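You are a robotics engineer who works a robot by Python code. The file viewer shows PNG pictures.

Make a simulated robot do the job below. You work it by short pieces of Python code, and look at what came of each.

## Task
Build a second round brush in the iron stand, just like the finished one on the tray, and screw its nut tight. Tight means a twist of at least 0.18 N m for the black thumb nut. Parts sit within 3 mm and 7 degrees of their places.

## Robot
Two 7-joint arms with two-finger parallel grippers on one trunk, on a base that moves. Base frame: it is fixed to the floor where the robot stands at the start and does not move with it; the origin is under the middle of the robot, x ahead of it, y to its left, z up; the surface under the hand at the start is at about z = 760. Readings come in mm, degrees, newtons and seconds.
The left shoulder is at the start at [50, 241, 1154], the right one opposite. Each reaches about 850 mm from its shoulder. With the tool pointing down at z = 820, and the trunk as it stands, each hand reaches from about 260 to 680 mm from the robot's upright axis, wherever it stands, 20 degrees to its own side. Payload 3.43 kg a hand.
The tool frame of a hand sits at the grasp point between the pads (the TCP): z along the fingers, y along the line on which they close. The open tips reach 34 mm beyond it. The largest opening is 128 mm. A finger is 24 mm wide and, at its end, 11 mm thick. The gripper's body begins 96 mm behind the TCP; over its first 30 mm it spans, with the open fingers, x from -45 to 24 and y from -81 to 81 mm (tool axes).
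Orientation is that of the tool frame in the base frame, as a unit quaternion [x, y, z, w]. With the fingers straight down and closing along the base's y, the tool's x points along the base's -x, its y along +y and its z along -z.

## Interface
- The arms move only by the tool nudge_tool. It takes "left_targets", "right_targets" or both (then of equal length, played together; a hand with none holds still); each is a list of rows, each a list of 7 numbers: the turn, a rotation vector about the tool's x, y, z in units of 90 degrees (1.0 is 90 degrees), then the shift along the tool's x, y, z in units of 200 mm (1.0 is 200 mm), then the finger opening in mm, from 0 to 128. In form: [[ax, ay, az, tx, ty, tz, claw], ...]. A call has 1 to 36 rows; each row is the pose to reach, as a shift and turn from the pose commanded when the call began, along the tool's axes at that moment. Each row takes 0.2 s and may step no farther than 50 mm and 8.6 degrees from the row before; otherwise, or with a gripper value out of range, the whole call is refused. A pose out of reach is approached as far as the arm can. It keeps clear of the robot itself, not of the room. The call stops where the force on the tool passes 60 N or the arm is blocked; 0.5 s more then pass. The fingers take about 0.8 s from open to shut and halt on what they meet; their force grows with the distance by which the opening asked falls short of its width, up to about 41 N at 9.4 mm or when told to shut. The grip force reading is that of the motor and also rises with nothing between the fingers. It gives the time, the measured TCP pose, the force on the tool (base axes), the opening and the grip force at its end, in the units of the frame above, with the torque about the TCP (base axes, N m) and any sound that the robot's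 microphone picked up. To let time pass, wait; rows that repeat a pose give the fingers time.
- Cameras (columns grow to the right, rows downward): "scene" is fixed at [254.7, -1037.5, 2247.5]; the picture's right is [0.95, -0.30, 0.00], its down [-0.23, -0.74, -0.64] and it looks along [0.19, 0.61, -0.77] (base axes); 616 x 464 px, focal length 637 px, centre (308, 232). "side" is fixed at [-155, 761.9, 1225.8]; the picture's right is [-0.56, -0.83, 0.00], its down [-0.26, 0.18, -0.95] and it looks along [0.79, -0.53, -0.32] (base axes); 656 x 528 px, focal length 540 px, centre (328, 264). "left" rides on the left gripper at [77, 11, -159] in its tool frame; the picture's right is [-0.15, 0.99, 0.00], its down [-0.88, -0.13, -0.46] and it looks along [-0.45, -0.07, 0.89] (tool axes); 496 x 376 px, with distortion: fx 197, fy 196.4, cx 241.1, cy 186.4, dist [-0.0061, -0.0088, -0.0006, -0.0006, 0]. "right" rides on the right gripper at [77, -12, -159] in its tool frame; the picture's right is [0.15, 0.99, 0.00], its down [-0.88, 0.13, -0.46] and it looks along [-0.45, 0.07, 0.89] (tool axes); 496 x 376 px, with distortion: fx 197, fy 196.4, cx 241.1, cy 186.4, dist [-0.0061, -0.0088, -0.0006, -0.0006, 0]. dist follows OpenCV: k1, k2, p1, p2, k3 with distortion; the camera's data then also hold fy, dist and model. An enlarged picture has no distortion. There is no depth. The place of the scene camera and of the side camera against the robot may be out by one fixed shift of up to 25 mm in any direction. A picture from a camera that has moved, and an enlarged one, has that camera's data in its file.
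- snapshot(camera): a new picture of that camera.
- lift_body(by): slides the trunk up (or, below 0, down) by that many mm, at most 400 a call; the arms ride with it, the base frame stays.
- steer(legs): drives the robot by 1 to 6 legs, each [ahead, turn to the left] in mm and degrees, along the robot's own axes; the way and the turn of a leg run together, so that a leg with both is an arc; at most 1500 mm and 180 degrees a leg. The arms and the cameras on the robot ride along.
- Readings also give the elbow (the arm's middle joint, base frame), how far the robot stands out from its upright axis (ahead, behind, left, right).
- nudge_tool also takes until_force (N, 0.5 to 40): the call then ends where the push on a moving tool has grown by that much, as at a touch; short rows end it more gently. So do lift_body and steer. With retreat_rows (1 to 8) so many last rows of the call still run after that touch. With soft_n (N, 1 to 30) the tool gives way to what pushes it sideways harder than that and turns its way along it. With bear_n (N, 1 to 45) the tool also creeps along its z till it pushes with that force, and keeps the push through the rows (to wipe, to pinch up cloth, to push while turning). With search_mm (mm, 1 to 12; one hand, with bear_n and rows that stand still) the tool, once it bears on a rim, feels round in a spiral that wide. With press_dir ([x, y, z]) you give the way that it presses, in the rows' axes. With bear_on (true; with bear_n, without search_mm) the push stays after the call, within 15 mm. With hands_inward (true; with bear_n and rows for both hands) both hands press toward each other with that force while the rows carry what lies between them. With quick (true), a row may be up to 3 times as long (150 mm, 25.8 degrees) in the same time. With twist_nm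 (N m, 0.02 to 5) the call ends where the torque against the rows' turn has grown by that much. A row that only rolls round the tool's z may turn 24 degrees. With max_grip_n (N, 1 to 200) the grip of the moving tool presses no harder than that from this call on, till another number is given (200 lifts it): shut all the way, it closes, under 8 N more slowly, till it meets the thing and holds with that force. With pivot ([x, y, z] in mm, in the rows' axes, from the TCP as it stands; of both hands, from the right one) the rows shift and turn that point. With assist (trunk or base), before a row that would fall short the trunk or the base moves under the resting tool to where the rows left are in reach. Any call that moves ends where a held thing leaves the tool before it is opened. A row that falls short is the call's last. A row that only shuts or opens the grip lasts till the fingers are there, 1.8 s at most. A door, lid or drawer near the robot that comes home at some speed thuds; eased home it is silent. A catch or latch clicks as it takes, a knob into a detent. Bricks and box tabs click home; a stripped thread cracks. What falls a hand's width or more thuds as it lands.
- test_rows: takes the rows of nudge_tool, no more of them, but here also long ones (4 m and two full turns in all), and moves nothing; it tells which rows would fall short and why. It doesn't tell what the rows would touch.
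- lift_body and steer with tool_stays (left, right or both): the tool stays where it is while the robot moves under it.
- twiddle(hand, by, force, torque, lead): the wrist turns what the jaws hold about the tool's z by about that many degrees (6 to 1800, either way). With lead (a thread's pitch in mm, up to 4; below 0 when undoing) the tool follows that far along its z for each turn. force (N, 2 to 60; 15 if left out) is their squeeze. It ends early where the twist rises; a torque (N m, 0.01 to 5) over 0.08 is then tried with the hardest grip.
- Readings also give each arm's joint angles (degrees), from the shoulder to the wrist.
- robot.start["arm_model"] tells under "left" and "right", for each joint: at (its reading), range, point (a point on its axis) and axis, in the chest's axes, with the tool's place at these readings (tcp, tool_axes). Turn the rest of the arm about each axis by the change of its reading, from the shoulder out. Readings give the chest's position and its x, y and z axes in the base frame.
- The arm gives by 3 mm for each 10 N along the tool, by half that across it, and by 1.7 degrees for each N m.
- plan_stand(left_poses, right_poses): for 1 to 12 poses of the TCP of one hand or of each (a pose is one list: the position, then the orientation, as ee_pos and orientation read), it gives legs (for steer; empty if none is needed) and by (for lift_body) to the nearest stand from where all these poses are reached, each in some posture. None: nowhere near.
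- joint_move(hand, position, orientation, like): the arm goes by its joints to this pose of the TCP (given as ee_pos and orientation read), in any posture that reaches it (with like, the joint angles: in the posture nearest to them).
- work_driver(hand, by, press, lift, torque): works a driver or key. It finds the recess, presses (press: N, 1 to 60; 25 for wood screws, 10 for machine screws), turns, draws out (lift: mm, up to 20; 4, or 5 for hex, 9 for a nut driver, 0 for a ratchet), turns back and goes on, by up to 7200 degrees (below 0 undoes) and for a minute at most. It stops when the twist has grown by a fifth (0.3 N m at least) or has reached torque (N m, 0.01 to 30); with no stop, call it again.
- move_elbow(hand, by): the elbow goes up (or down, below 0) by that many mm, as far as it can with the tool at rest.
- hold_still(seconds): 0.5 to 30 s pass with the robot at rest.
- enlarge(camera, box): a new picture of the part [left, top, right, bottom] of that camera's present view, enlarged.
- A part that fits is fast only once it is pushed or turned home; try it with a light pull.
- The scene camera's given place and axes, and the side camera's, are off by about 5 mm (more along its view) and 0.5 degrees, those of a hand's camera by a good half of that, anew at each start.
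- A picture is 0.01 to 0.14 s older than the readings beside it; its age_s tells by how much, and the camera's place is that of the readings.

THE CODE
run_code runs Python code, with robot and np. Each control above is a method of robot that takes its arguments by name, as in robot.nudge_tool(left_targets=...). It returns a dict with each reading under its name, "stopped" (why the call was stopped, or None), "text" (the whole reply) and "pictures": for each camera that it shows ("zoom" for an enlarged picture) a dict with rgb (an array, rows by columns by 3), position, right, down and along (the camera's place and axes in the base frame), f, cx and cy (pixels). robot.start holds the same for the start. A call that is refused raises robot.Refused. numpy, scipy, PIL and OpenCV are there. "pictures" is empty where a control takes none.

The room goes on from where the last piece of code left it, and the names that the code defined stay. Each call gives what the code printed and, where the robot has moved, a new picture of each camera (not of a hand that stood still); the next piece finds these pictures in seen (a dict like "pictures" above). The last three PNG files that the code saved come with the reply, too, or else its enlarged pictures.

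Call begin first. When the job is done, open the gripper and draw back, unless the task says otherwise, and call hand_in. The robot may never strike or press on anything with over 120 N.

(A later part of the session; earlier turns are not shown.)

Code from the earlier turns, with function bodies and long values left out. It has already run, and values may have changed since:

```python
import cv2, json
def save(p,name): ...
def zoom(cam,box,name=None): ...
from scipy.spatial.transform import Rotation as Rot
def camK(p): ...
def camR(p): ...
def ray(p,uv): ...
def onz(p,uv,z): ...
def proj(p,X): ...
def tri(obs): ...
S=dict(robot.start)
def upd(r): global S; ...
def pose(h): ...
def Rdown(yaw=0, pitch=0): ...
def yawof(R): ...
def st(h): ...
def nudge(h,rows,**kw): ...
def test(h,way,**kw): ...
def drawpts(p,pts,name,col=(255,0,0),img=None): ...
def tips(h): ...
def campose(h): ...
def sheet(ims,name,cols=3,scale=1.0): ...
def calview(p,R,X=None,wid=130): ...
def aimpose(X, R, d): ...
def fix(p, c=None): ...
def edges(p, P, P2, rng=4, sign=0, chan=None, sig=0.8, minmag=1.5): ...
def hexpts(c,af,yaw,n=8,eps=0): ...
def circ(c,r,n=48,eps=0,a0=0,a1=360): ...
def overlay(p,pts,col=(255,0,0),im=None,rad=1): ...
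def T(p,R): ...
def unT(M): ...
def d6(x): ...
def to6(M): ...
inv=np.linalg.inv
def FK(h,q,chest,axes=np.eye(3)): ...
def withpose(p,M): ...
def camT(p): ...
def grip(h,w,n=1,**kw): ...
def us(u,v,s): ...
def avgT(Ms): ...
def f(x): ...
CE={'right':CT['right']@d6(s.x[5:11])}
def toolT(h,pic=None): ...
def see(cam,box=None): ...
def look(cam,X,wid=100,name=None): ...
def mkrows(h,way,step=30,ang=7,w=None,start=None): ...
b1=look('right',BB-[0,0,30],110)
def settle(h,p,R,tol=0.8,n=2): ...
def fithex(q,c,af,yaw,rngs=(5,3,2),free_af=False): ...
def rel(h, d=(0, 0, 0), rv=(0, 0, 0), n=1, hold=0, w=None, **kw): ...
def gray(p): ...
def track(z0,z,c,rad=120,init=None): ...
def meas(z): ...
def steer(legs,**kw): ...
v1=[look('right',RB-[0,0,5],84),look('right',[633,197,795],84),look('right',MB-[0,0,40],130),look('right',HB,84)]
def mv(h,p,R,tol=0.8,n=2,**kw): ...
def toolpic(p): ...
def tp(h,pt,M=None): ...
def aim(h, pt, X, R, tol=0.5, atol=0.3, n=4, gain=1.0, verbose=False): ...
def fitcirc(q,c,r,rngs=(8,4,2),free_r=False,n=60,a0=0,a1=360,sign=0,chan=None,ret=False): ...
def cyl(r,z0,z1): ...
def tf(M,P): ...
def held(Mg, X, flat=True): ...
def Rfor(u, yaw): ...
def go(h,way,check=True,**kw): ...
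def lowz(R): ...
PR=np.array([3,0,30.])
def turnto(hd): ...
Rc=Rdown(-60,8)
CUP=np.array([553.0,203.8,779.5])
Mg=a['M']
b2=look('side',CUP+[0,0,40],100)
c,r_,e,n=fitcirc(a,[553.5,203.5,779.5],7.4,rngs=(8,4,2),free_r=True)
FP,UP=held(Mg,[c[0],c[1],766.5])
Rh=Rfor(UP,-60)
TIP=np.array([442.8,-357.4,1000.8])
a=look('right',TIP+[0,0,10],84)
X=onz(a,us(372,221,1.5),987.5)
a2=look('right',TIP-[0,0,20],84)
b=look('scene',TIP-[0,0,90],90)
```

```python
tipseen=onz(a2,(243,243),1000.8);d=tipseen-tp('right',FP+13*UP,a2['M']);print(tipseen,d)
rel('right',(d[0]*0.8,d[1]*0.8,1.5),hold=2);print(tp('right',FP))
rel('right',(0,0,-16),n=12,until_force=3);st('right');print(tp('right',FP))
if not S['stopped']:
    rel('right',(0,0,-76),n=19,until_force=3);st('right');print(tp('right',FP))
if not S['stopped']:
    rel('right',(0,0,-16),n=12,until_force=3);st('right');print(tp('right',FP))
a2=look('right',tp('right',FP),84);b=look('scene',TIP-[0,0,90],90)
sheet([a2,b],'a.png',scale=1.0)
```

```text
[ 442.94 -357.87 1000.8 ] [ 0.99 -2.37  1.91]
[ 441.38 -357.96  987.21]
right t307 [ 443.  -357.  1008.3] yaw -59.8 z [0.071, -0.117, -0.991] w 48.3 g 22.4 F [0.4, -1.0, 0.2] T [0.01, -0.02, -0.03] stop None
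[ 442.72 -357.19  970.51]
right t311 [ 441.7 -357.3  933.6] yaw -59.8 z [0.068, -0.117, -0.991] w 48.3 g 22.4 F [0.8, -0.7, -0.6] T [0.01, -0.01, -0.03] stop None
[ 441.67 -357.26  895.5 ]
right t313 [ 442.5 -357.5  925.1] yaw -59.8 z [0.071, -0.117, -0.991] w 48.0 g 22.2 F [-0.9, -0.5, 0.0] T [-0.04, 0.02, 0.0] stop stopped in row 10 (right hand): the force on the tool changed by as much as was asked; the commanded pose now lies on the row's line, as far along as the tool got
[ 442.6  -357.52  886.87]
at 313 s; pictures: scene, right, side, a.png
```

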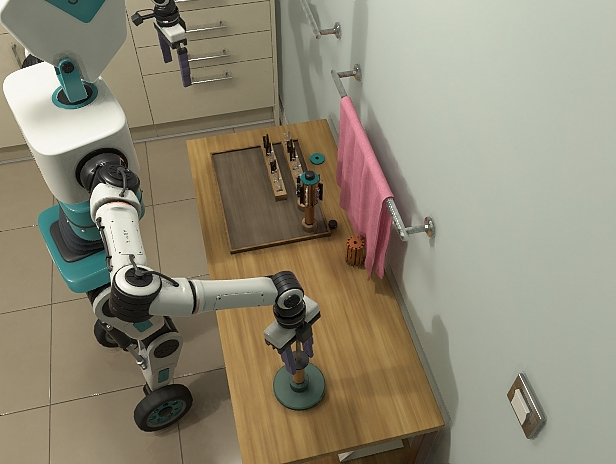

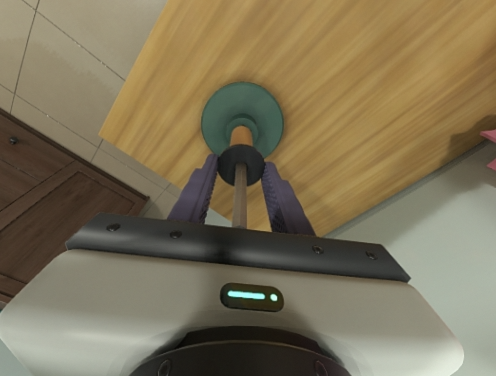

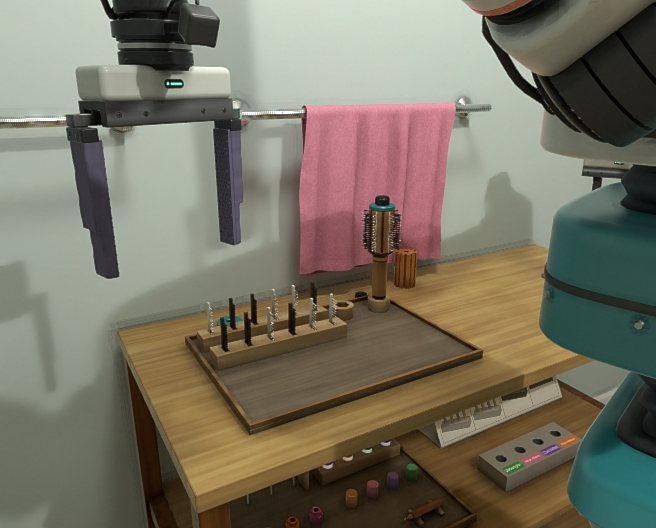

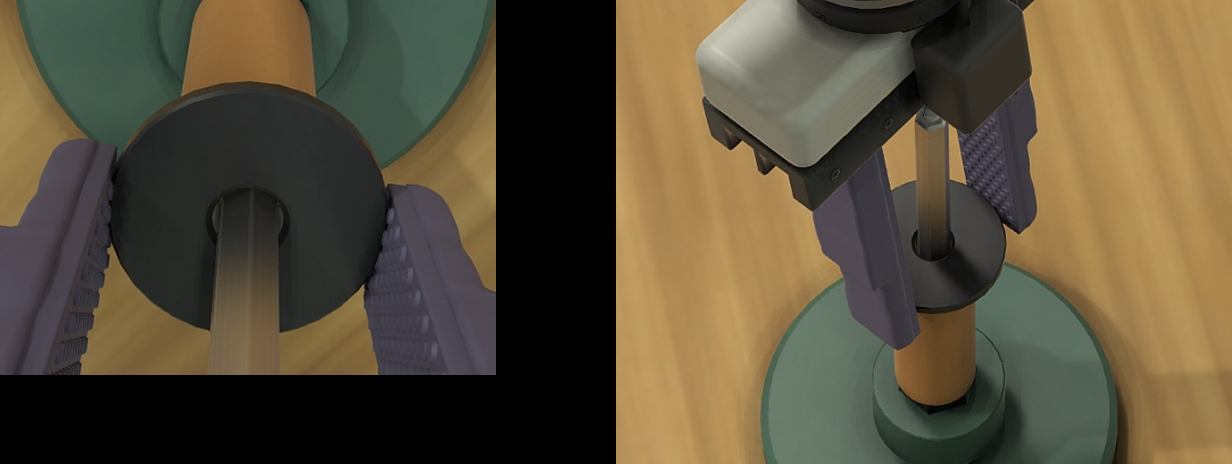

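```python
grip('right',54,1,max_grip_n=200);grip('right',70,1)
rel('right',(0,0,135),n=9,until_force=4,hold=2);st('right')
box=[200,95,284,159]
z0=see('right',box);CUPT=np.array([442.7,-357.5,899.9]);c,r_,e,n=fitcirc(z0,CUPT,24.4,rngs=(8,4,2),free_r=True,a0=-20-60+180-100,a1=-20-60+180+140);print(c,r_,e)
save(z0,'a.png')
c0=proj(z0,CUPT)[0];D0=(CUPT-z0['position'])@z0['along'];print(c0)
def meas(z):
    c,s=track(z0,z,c0,105);D=D0/s
    X=np.array([(c[0]-z['cx'])/z['f'],(c[1]-z['cy'])/z['f'],1])*D
    return CUPT-(z0['position']+camR(z0).T@X)
for mode in('plain','until'):
  for i in range(5):
    rel('right',(0,0,6),n=2,hold=2);z=see('right',box);u=meas(z)
    if mode=='plain': rel('right',(0,0,-6),n=3,hold=2)
    else: rel('right',(0,0,-6),n=6,hold=2,until_force=3)
    z=see('right',box)
    print(mode,'up',u,'down',meas(z),'read',z['M'][:3,3]-z0['M'][:3,3],S['right_joint angles'])
```

```text
right t321 [ 442.6 -356.1 1060.2] yaw -59.8 z [0.071, -0.117, -0.991] w 70.1 g 0.1 F [-0.4, 0.2, 0.7] T [0.0, 0.01, 0.02] stop None
[ 442.06 -357.78  899.9 ] 24.919701234455502 0.48412736407655693
[247.15 189.89]
plain up [-0.31 -1.14  3.65] down [-0.91 -1.37 -1.15] read [-0.71 -0.9  -1.74] [65.5, 111.7, -63.1, 97.8, -87.7, 89.0, -117.4]
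plain up [ 0.09 -2.26  2.85] down [-0.24 -2.9  -2.07] read [-0.45 -2.63 -1.36] [65.3, 111.6, -63.0, 97.4, -87.7, 88.9, -117.7]
plain up [-0.03 -2.73  3.1 ] down [-1.23 -2.36 -1.79] read [-1.1  -2.45 -1.34] [65.1, 111.8, -63.0, 97.7, -87.5, 88.7, -117.6]
plain up [-1.09 -2.63  2.84] down [-0.49 -2.67 -1.98] read [-0.18 -2.33 -1.27] [64.9, 111.7, -62.8, 97.5, -87.5, 88.7, -117.7]
plain up [-0.28 -2.79  2.92] down [-0.44 -1.78 -1.96] read [ 0.12 -1.34 -1.46] [64.7, 111.7, -62.7, 97.7, -87.5, 88.6, -117.5]
until up [-0.53 -2.93  2.67] down [ 0.25 -1.96 -2.18] read [ 0.25 -1.47 -1.58] [64.5, 111.6, -62.6, 97.5, -87.4, 88.6, -117.5]
until up [ 0.2  -1.78  3.54] down [ 0.52 -1.98 -2.71] read [ 0.47 -1.42 -2.31] [64.4, 111.6, -61.8, 97.3, -87.4, 89.2, -117.6]
until up [ 0.1  -3.75  2.32] down [-0.18 -2.38 -1.62] read [ 0.09 -1.87 -1.47] [64.2, 111.7, -61.6, 97.3, -87.2, 89.2, -117.7]
until up [-0.22 -2.42  3.78] down [ 0.15 -1.67 -1.92] read [ 0.72 -0.83 -1.28] [64.0, 111.7, -61.5, 97.4, -87.2, 89.1, -117.6]
until up [ 0.29 -1.96  3.01] down [ 0.06 -2.82 -1.64] read [ 0.37 -2.26 -1.22] [63.8, 111.8, -61.4, 97.2, -87.1, 89.1, -117.8]
at 344 s; pictures: scene, right, side, a.png
```

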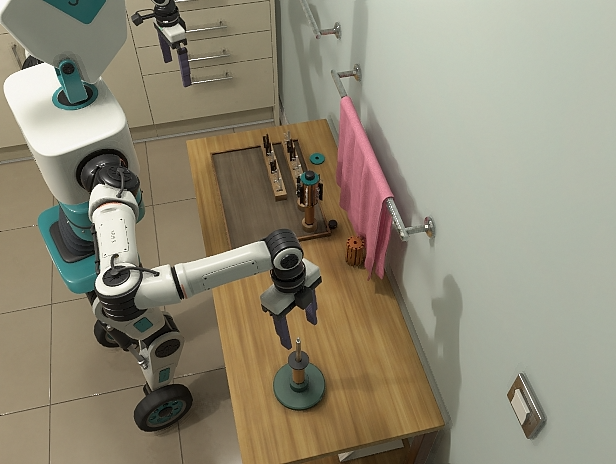

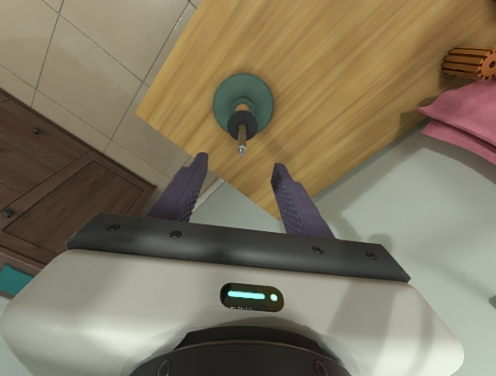

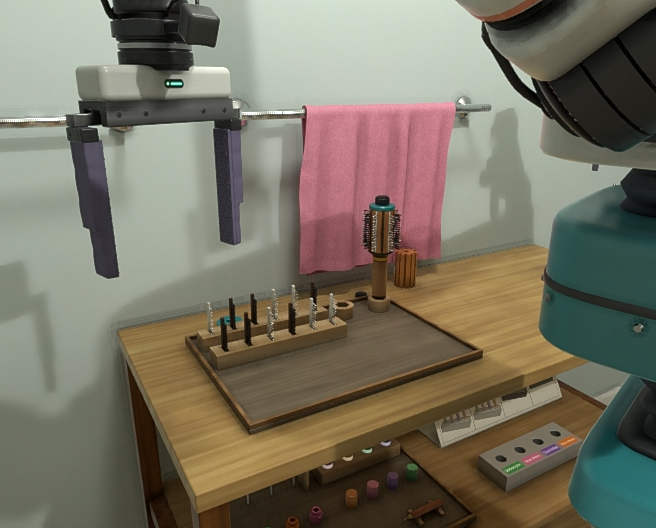

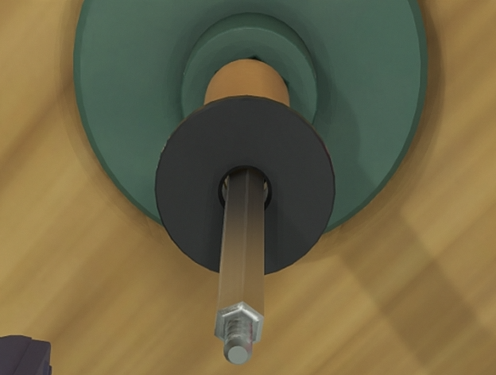

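```python
BB=np.array([709,-28.9,841.]);Rb=Rdown(-4,35);PB=np.array([0,0,20.]);G=BB-[0,0,22]
way=[([500,-250,1060],Rdown(-40,15)),([600,-50,950],Rb),(G-Rb.apply(PB+[0,0,65]),Rb)]
go('right',way,w=76,hold=2,step=25);st('right');print(S['right_joint angles'],S['right_elbow'])
a=look('right',BB-[0,0,10],84);a1=look('right',BB-[0,0,20],150);b=look('scene',BB,80)
sheet([a,a1,b],'a.png',scale=1.3,cols=2)
```

```text
right t349 [660.  -25.7 888.8] yaw -4.1 z [0.571, -0.041, -0.82] w 76.2 g 0.1 F [0.4, -0.2, -0.1] T [-0.02, -0.01, -0.03] stop None
[52.6, 61.4, -69.1, 101.5, -141.6, 64.3, -113.3] [327.1, -239.1, 1133.8]
at 349 s; pictures: scene, right, side, a.png
```

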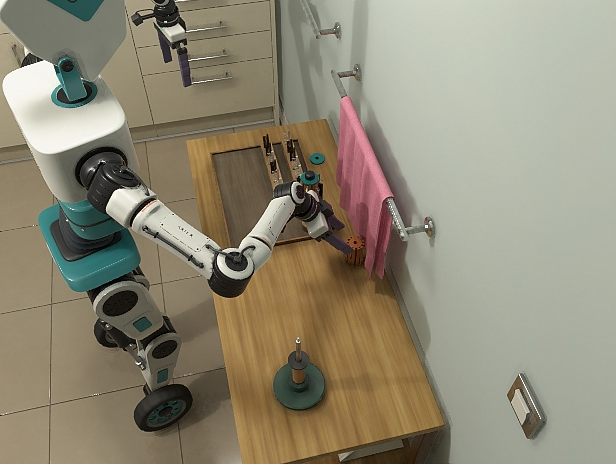

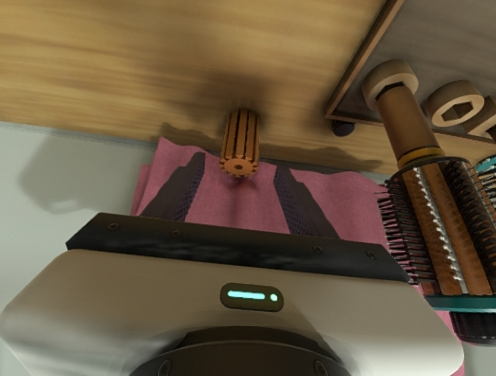

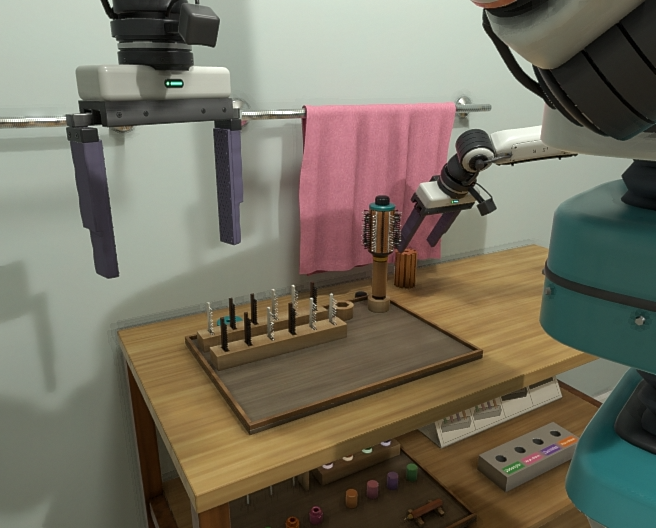

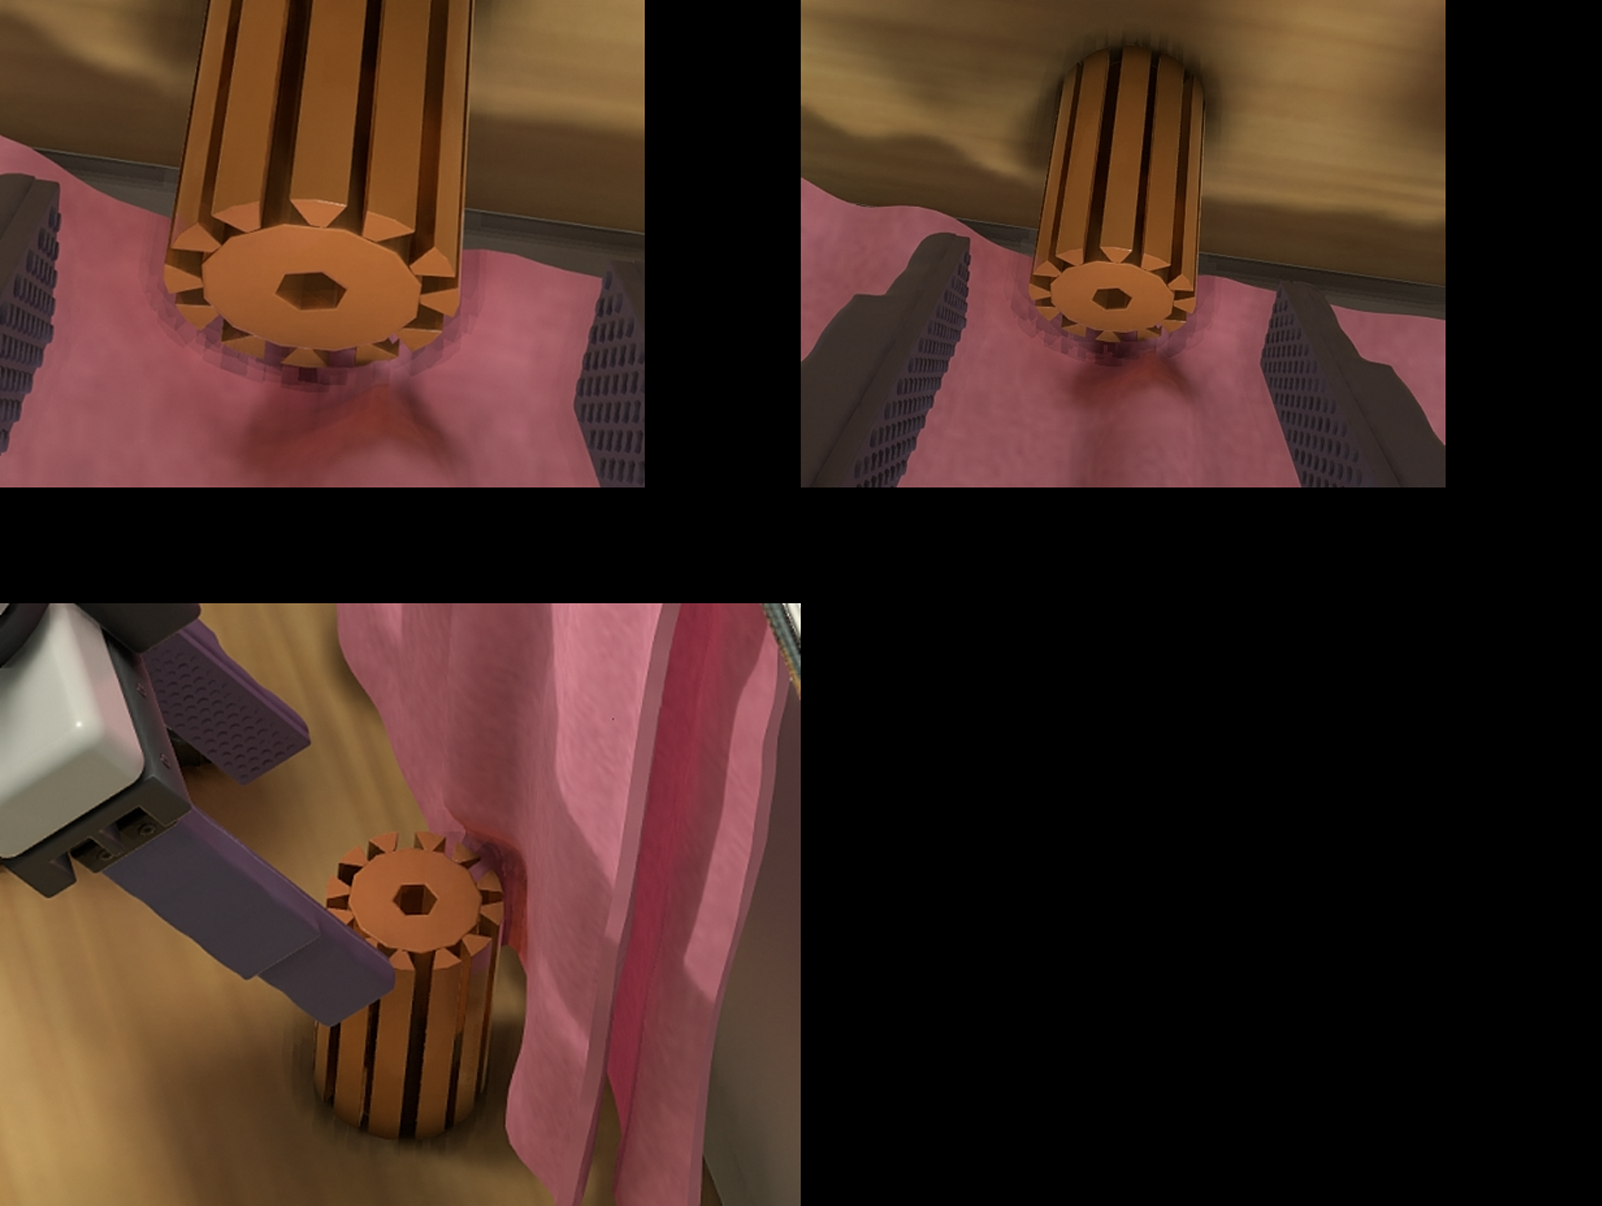

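```python
def rect(p,c,half=30,res=10,yaw=0,grid=0):
    # top view: x to the right, y up (turned by yaw)
    n=int(2*half*res);s=(np.arange(n)+0.5)/res-half;U,V=np.meshgrid(s,-s);ca,sa=np.cos(np.radians(yaw)),np.sin(np.radians(yaw))
    P=np.c_[(U*ca-V*sa).ravel()+c[0],(U*sa+V*ca).ravel()+c[1],np.full(n*n,c[2])]
    uv=proj(p,P).astype(np.float32).reshape(n,n,2)
    im=cv2.remap(p['rgb'],uv[...,0],uv[...,1],cv2.INTER_CUBIC)
    if grid:
        for g in np.arange(-half//grid*grid,half,grid):
            for k in np.arange(-half//grid*grid,half,grid): cv2.circle(im,(int((g+half)*res),int((half-k)*res)),1,(0,255,255),-1)
    return im
X,e=tri([(a,us(311,290,1.3)),(b1,us(1037-694,336,1.4)),(v1[2],us(64,807-488,1.3))]);print(X,e)
BB=X
sheet([rect(a,BB,30,12,grid=5),rect(v1[2],BB,30,12,grid=5)],'a.png')
```

```text
[709.22 -29.22 840.38] [0.43, 0.9, 0.75]
at 349 s; pictures: a.png
```

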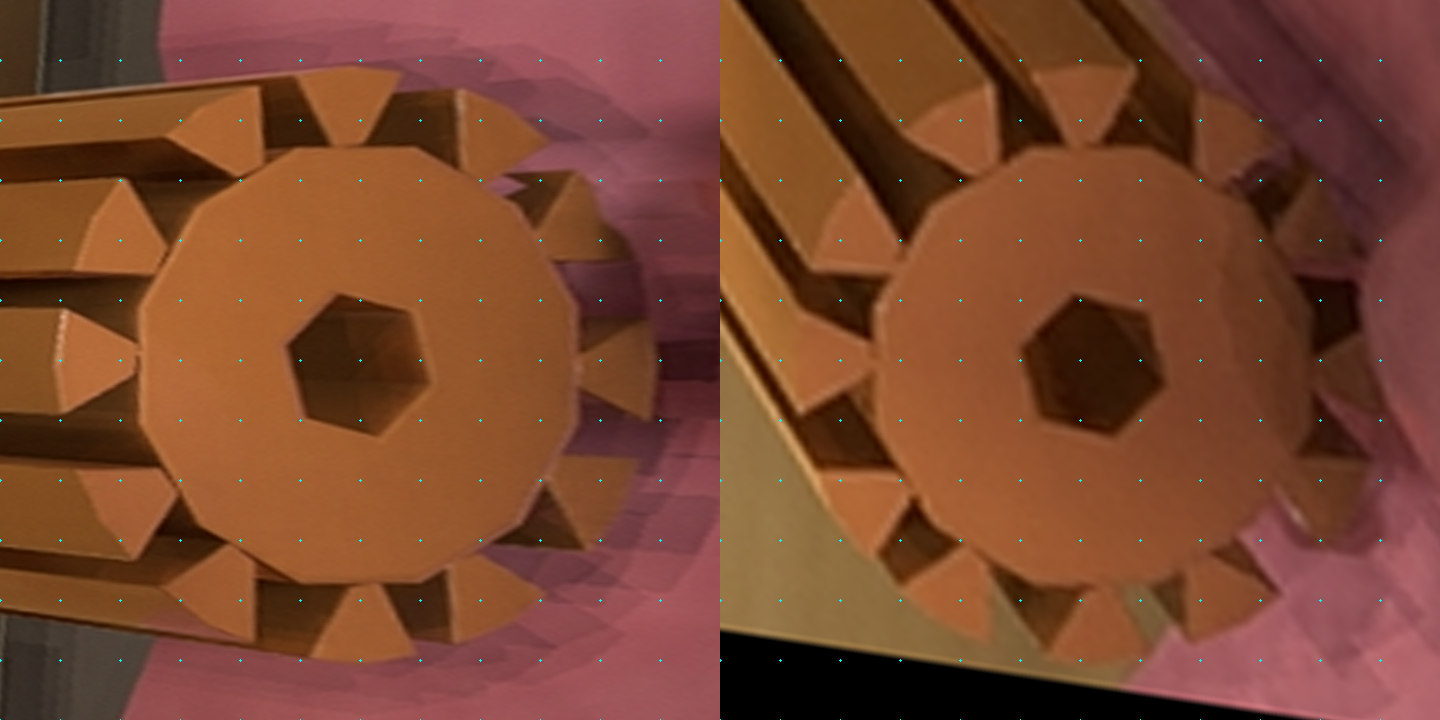

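```python
Rb=Rdown(1,35);G=BB-[0,0,20];PB=np.array([0,0,22.])
go('right',[(G-Rb.apply(PB+[0,0,30]),Rb)],w=66,hold=1)
print(aim('right',PB,G-Rb.apply([0,0,30]),Rb,tol=1.0,n=1))
go('right',[(G-Rb.apply(PB),Rb)],step=5,until_force=4,hold=2);st('right');print(tp('right',PB)-G)
a=look('right',BB-[0,0,15],100);b=look('scene',BB,70)
sheet([a,b],'a.png',scale=1.3,cols=2)
```

```text
(array([-0.93, -0.31,  0.52]), array([-0.02,  0.41,  0.01]))
right t352 [698.  -30.6 838.1] yaw 1.0 z [0.572, 0.014, -0.82] w 66.0 g 0.0 F [0.4, 0.1, -0.5] T [0.0, 0.03, 0.02] stop None
[ 1.37 -1.44 -0.52]
at 352 s; pictures: scene, right, side, a.png
```

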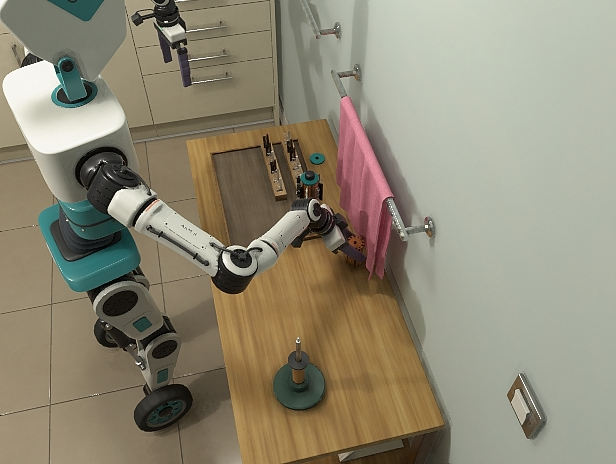

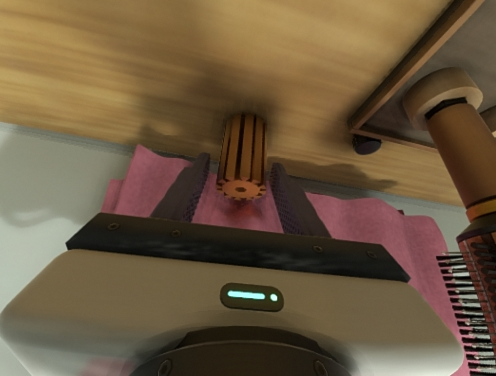

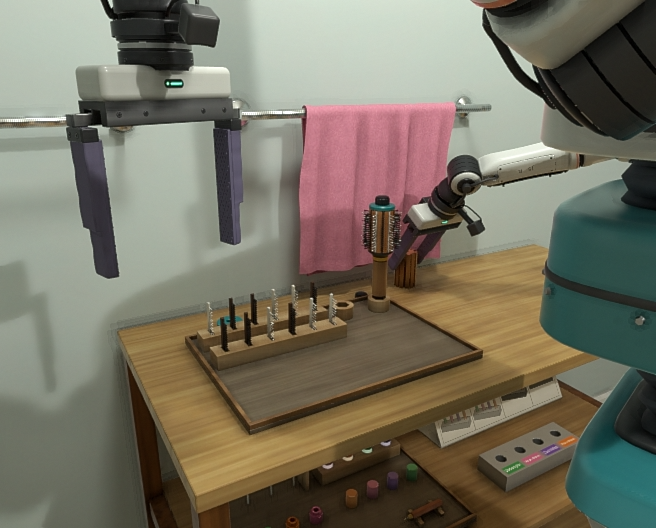

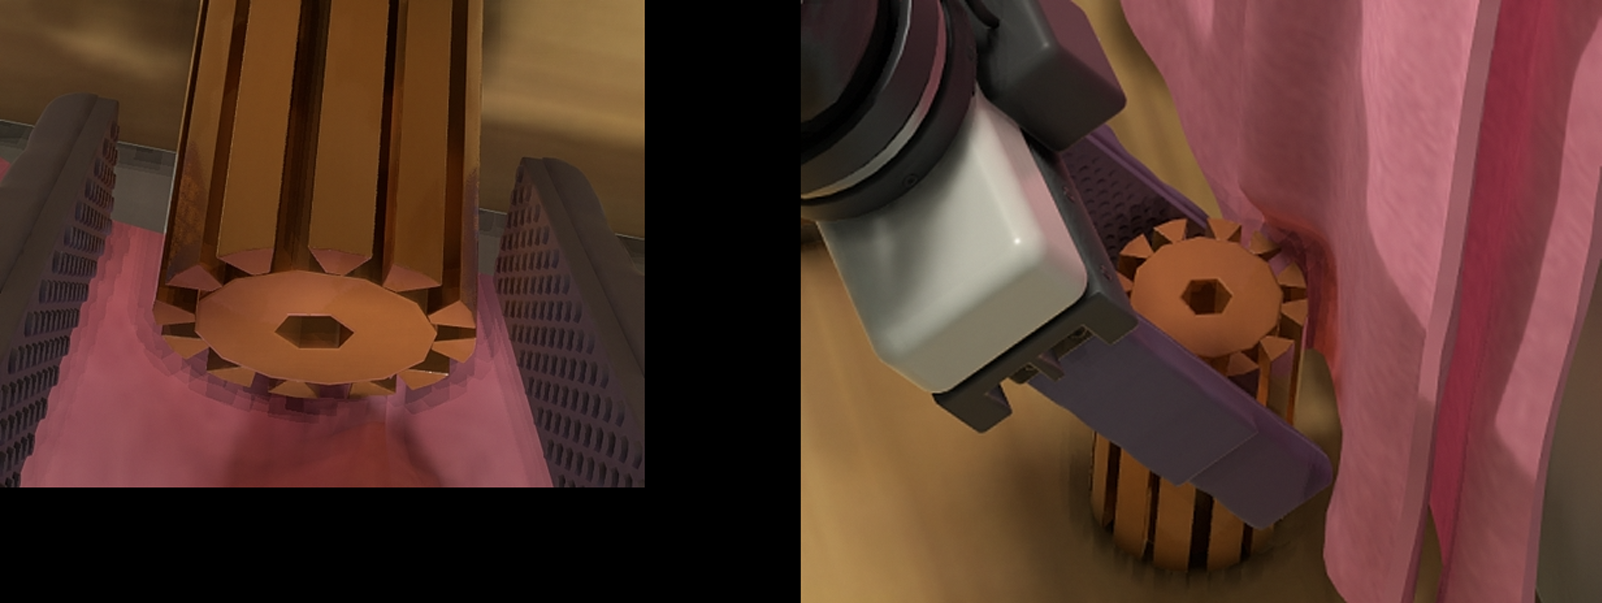

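```python
rel('right',(0,1.0,0),hold=2)
grip('right',0,1,max_grip_n=10);grip('right',0,1,max_grip_n=30);st('right')
a=look('right',BB-[0,0,30],120);Mg=a['M']
rel('right',(0,0,6),n=3,until_force=6);st('right')
rel('right',(-70,-10,20),n=10,until_force=5,hold=2);st('right')
a2=look('right',BB+[-70,-10,-4],120);b=look('scene',BB-[30,0,0],100)
sheet([a,a2,b],'a.png',scale=1.0)
sheet([rect(a,BB,30,12,grid=5),rect(withpose(a2,Mg@CE['right']),BB,30,12,grid=5)],'b.png')
```

```text
right t356 [697.6 -30.3 838.2] yaw 1.0 z [0.572, 0.014, -0.82] w 48.8 g 27.5 F [-0.3, -0.8, 0.7] T [0.01, 0.0, 0.01] stop None
right t357 [696.9 -29.6 842.8] yaw 1.0 z [0.571, 0.012, -0.821] w 48.7 g 26.4 F [-0.4, -0.2, -1.4] T [0.0, 0.02, 0.03] stop None
right t360 [628.4 -41.6 861.1] yaw 1.0 z [0.571, 0.012, -0.821] w 48.7 g 26.8 F [0.1, -0.1, -1.5] T [-0.01, -0.02, -0.02] stop None
at 360 s; pictures: scene, right, side, a.png, b.png
```

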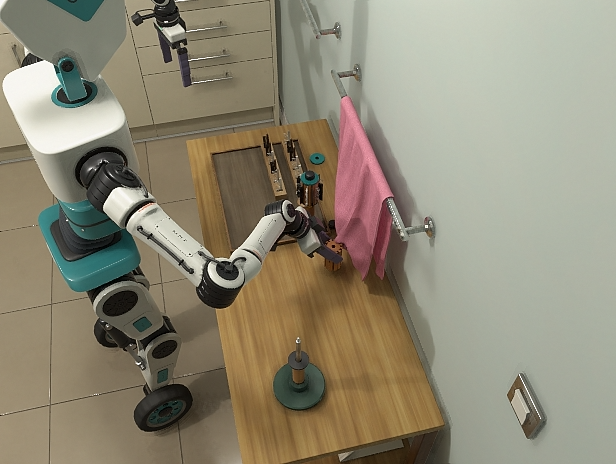

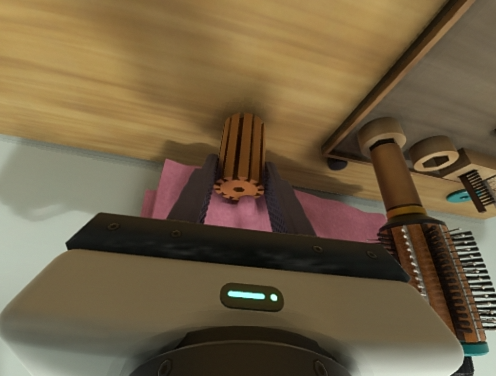

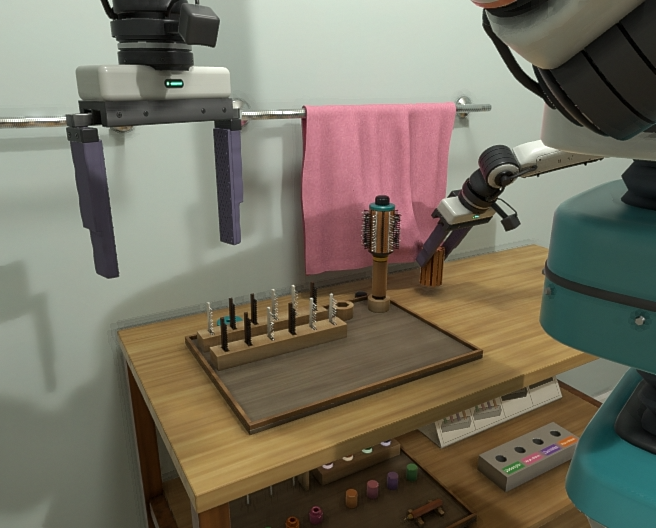

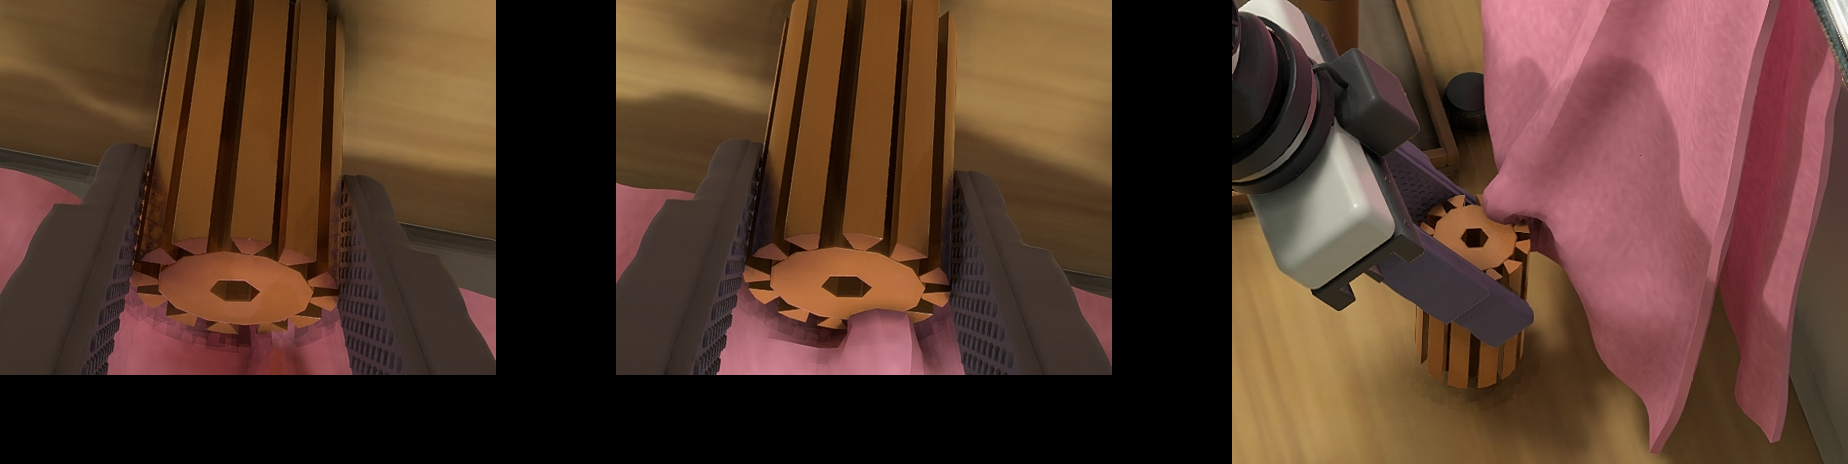

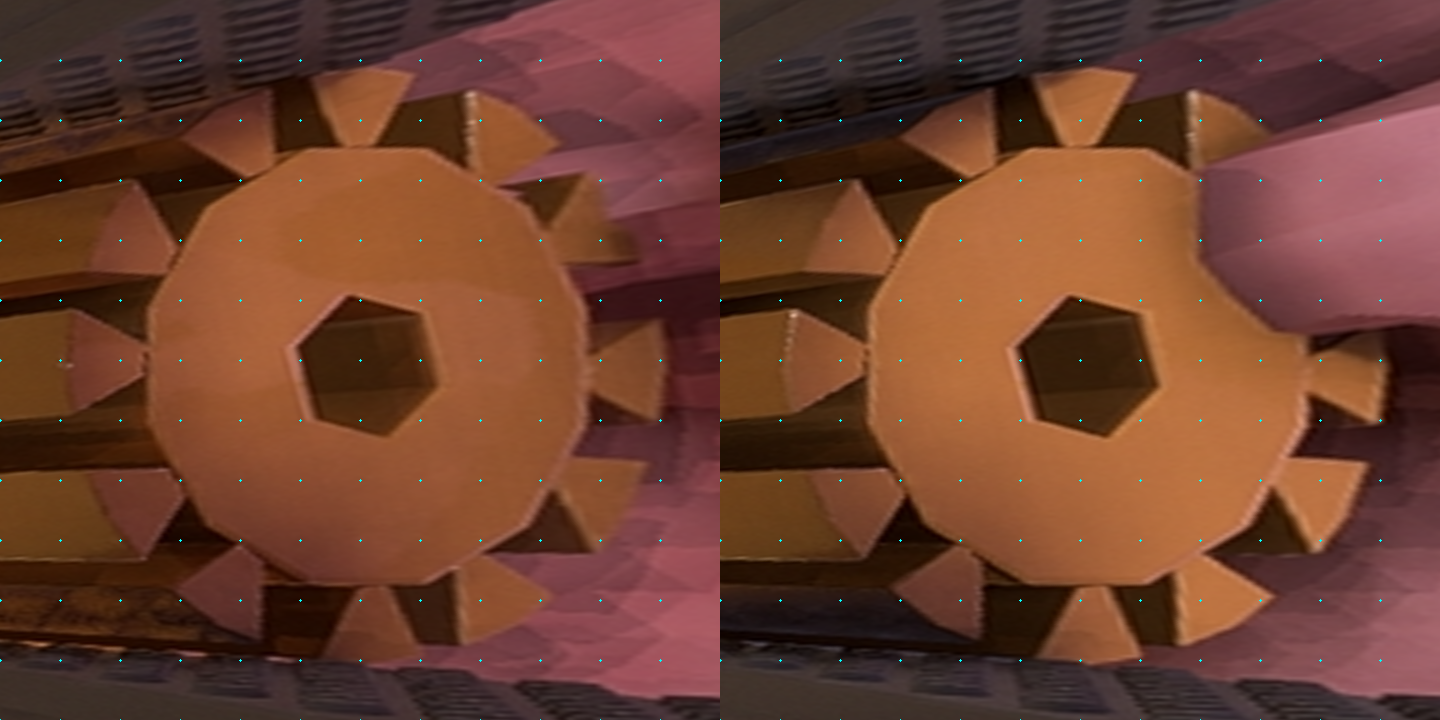

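```python
def bpos(): return tf(toolT('right')@inv(Mg),BB)[0]
b0=look('scene',bpos()+[20,0,0],60);s0=look('side',bpos()+[20,0,0],90)
rel('right',(15,0,-19),n=8,until_force=3,hold=3);st('right');print(bpos())
a2=look('right',bpos(),100);b=look('scene',bpos()+[20,0,0],60)
sheet([b0,s0,a2,b],'a.png',scale=1.0,cols=2)
```

```text
right t363 [644.  -40.1 844.8] yaw 1.0 z [0.571, 0.012, -0.821] w 48.7 g 27.1 F [-0.1, 0.4, -0.7] T [0.0, -0.01, -0.01] stop None
[655.33 -38.84 847.47]
at 363 s; pictures: scene, right, side, a.png
```

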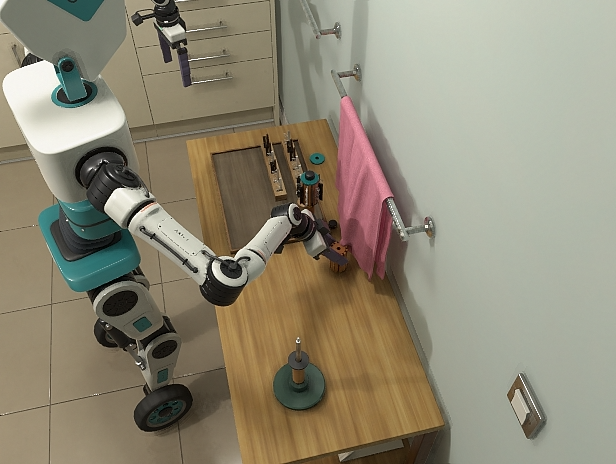

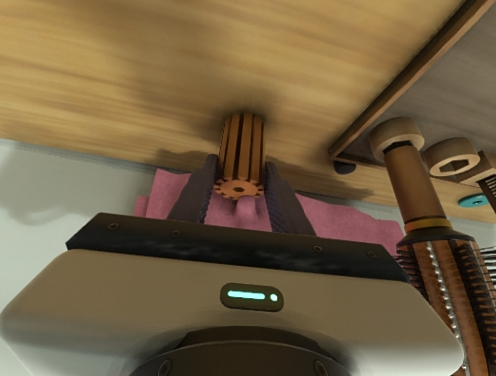

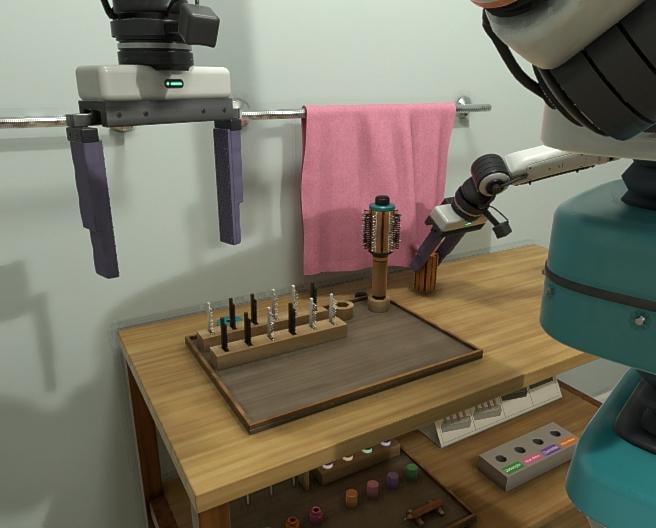

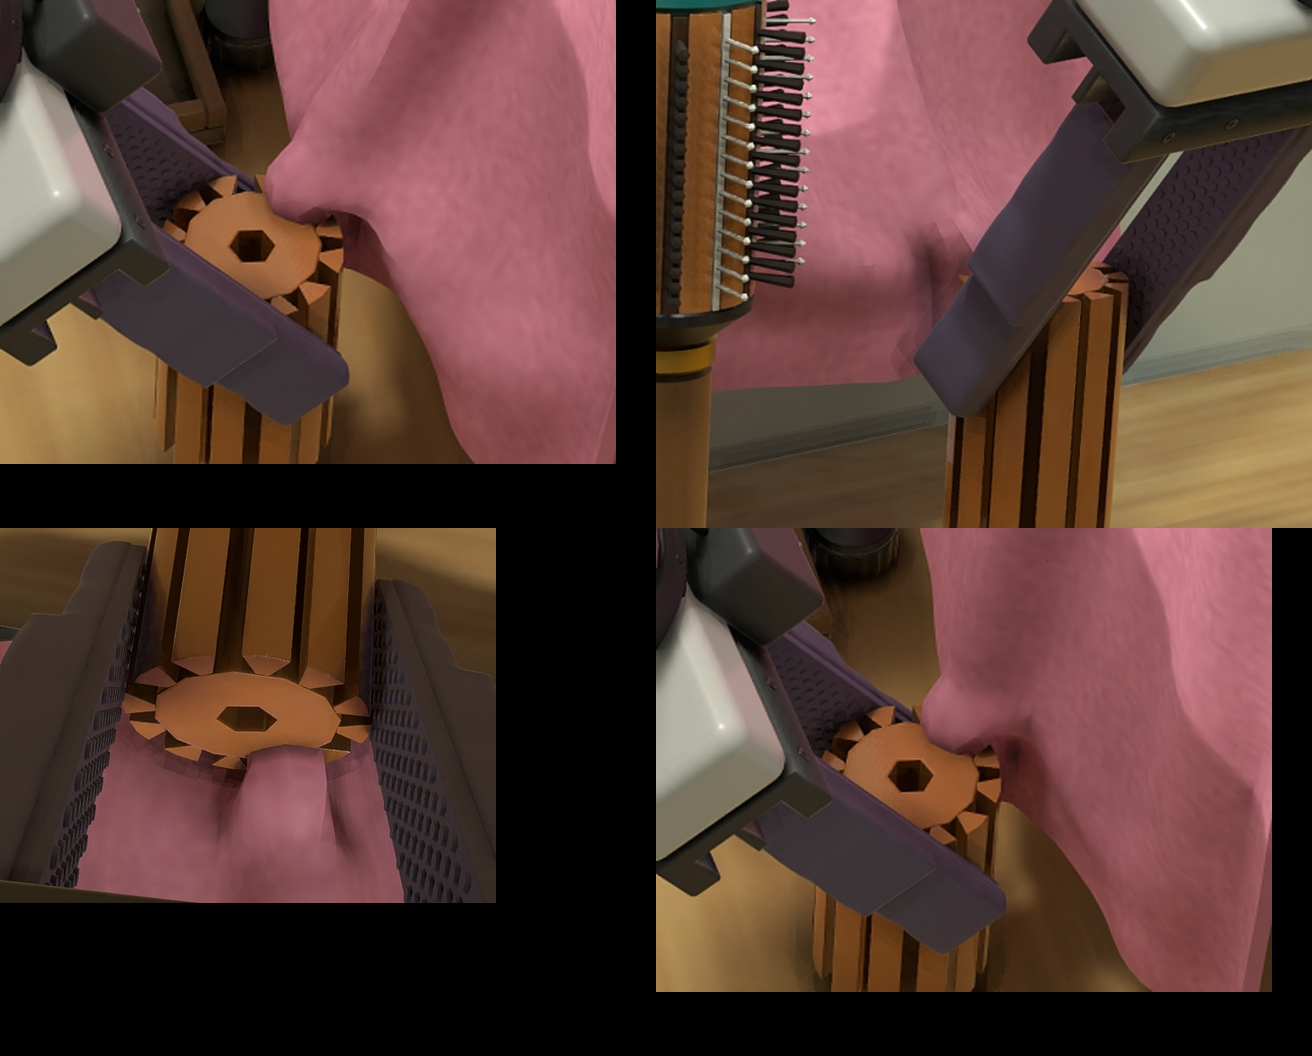

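```python
HK=tf(inv(Mg),BB+[21,12,0])[0];BT=inv(Mg)@T(BB,Rot.identity())
def blow(M): return tf(M@BT,circ([0,0,-80.4],25))[:,2].min()
X=tp('right',HK);print(X)
R2=Rdown(1,0)
way=[(X+[-3*k/4,0,0]-Rdown(1,35-35*k/4).apply(HK),Rdown(1,35-35*k/4)) for k in(1,2,3,4)]
print([blow(T(*w)) for w in way],way[-1][0])
go('right',way,ang=3,until_force=4,hold=2);st('right');print(tp('right',HK),blow(toolT('right')))
a2=look('right',bpos(),110);b=look('scene',bpos()+[20,0,0],80);s0=look('side',bpos()+[20,0,0],110)
sheet([a2,b,s0],'a.png',scale=1.0)
```

```text
[676.34 -26.85 847.46]
[np.float64(767.4501141577779), np.float64(769.6494498255595), np.float64(773.6600630895738), np.float64(779.3885989888383)] [645.24 -39.52 864.22]
right t366 [644.3 -39.8 862.8] yaw 1.1 z [0.004, -0.01, -1.0] w 48.7 g 26.7 F [1.2, 0.2, -1.4] T [0.0, 0.0, 0.01] stop None
[672.76 -27.13 846.8 ] 778.7525855317414
at 367 s; pictures: scene, right, side, a.png
```

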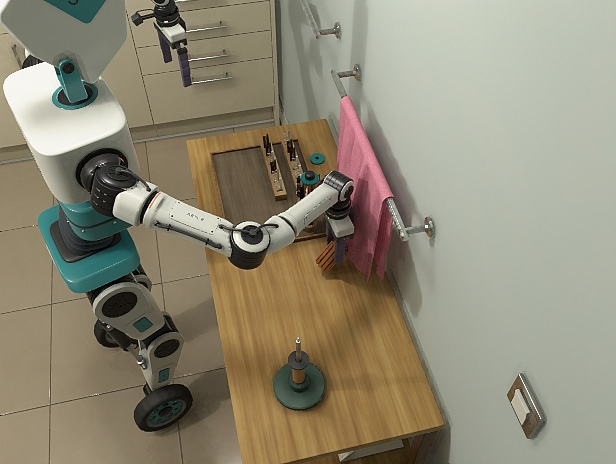

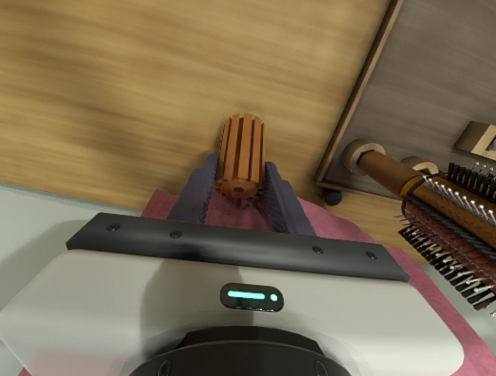

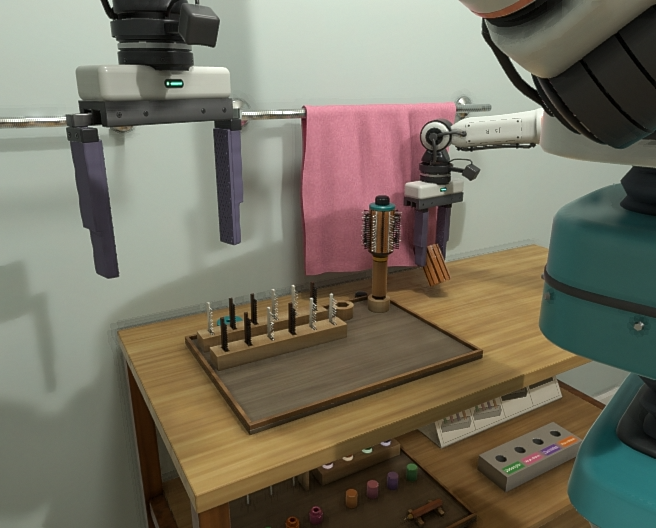

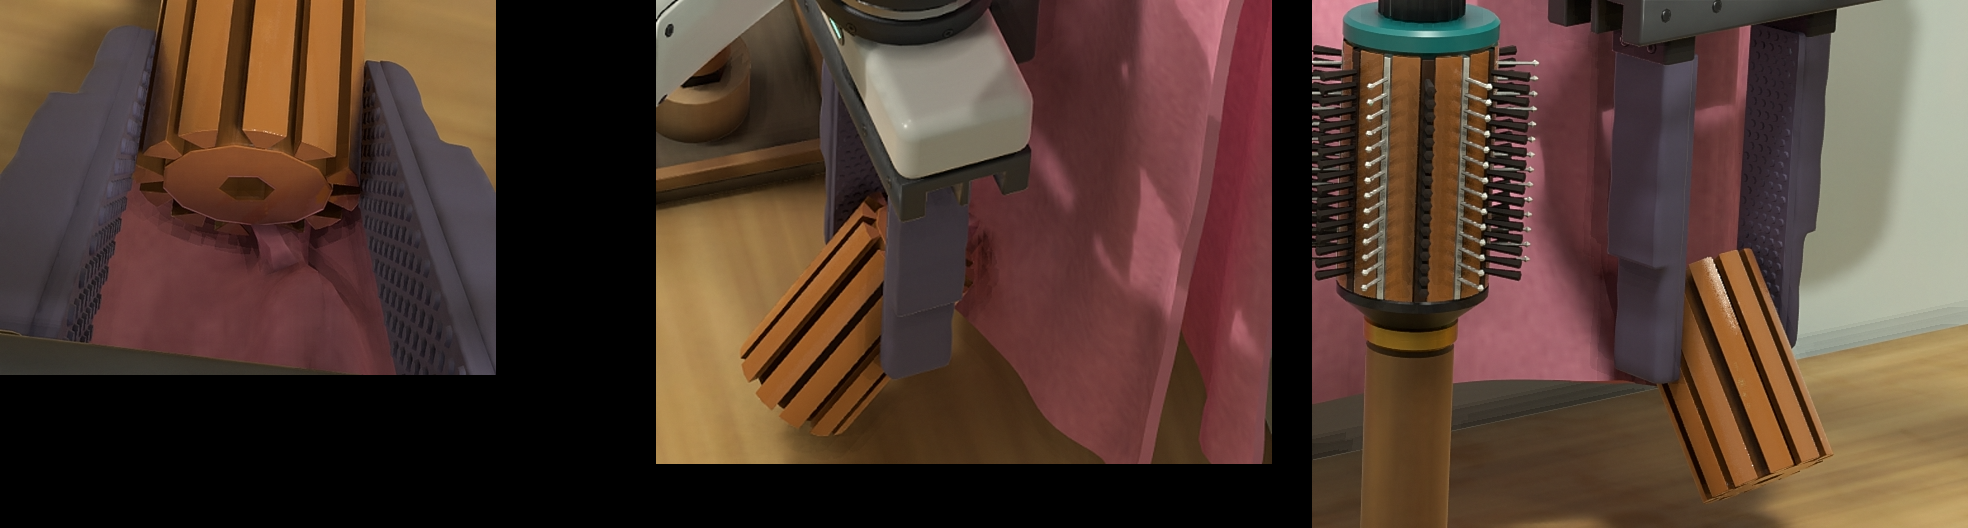

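```python
def mf(t=1.0):
    upd(robot.hold_still(seconds=t));return np.array(S['right_mean force'])
print(mf(2))
a1=look('right',tp('right',HK),60)
rel('right',(-10,0,-13),n=8,until_force=3,hold=2);st('right');print(tp('right',HK),blow(toolT('right')),mf(2))
a2=look('right',tp('right',HK),60);b=look('scene',bpos()+[20,0,0],80)
sheet([a1,a2,b],'a.png',scale=1.0)
```

```text
[ 0.15 -0.05 -0.25]
right t371 [634.1 -39.5 851.3] yaw 1.1 z [-0.004, -0.006, -1.0] w 48.7 g 26.2 F [0.8, 0.2, -0.3] T [0.0, -0.02, -0.03] stop None
[662.4  -26.82 835.18] 767.3495019877658 [ 0.16  0.11 -0.27]
at 374 s; pictures: scene, right, side, a.png
```

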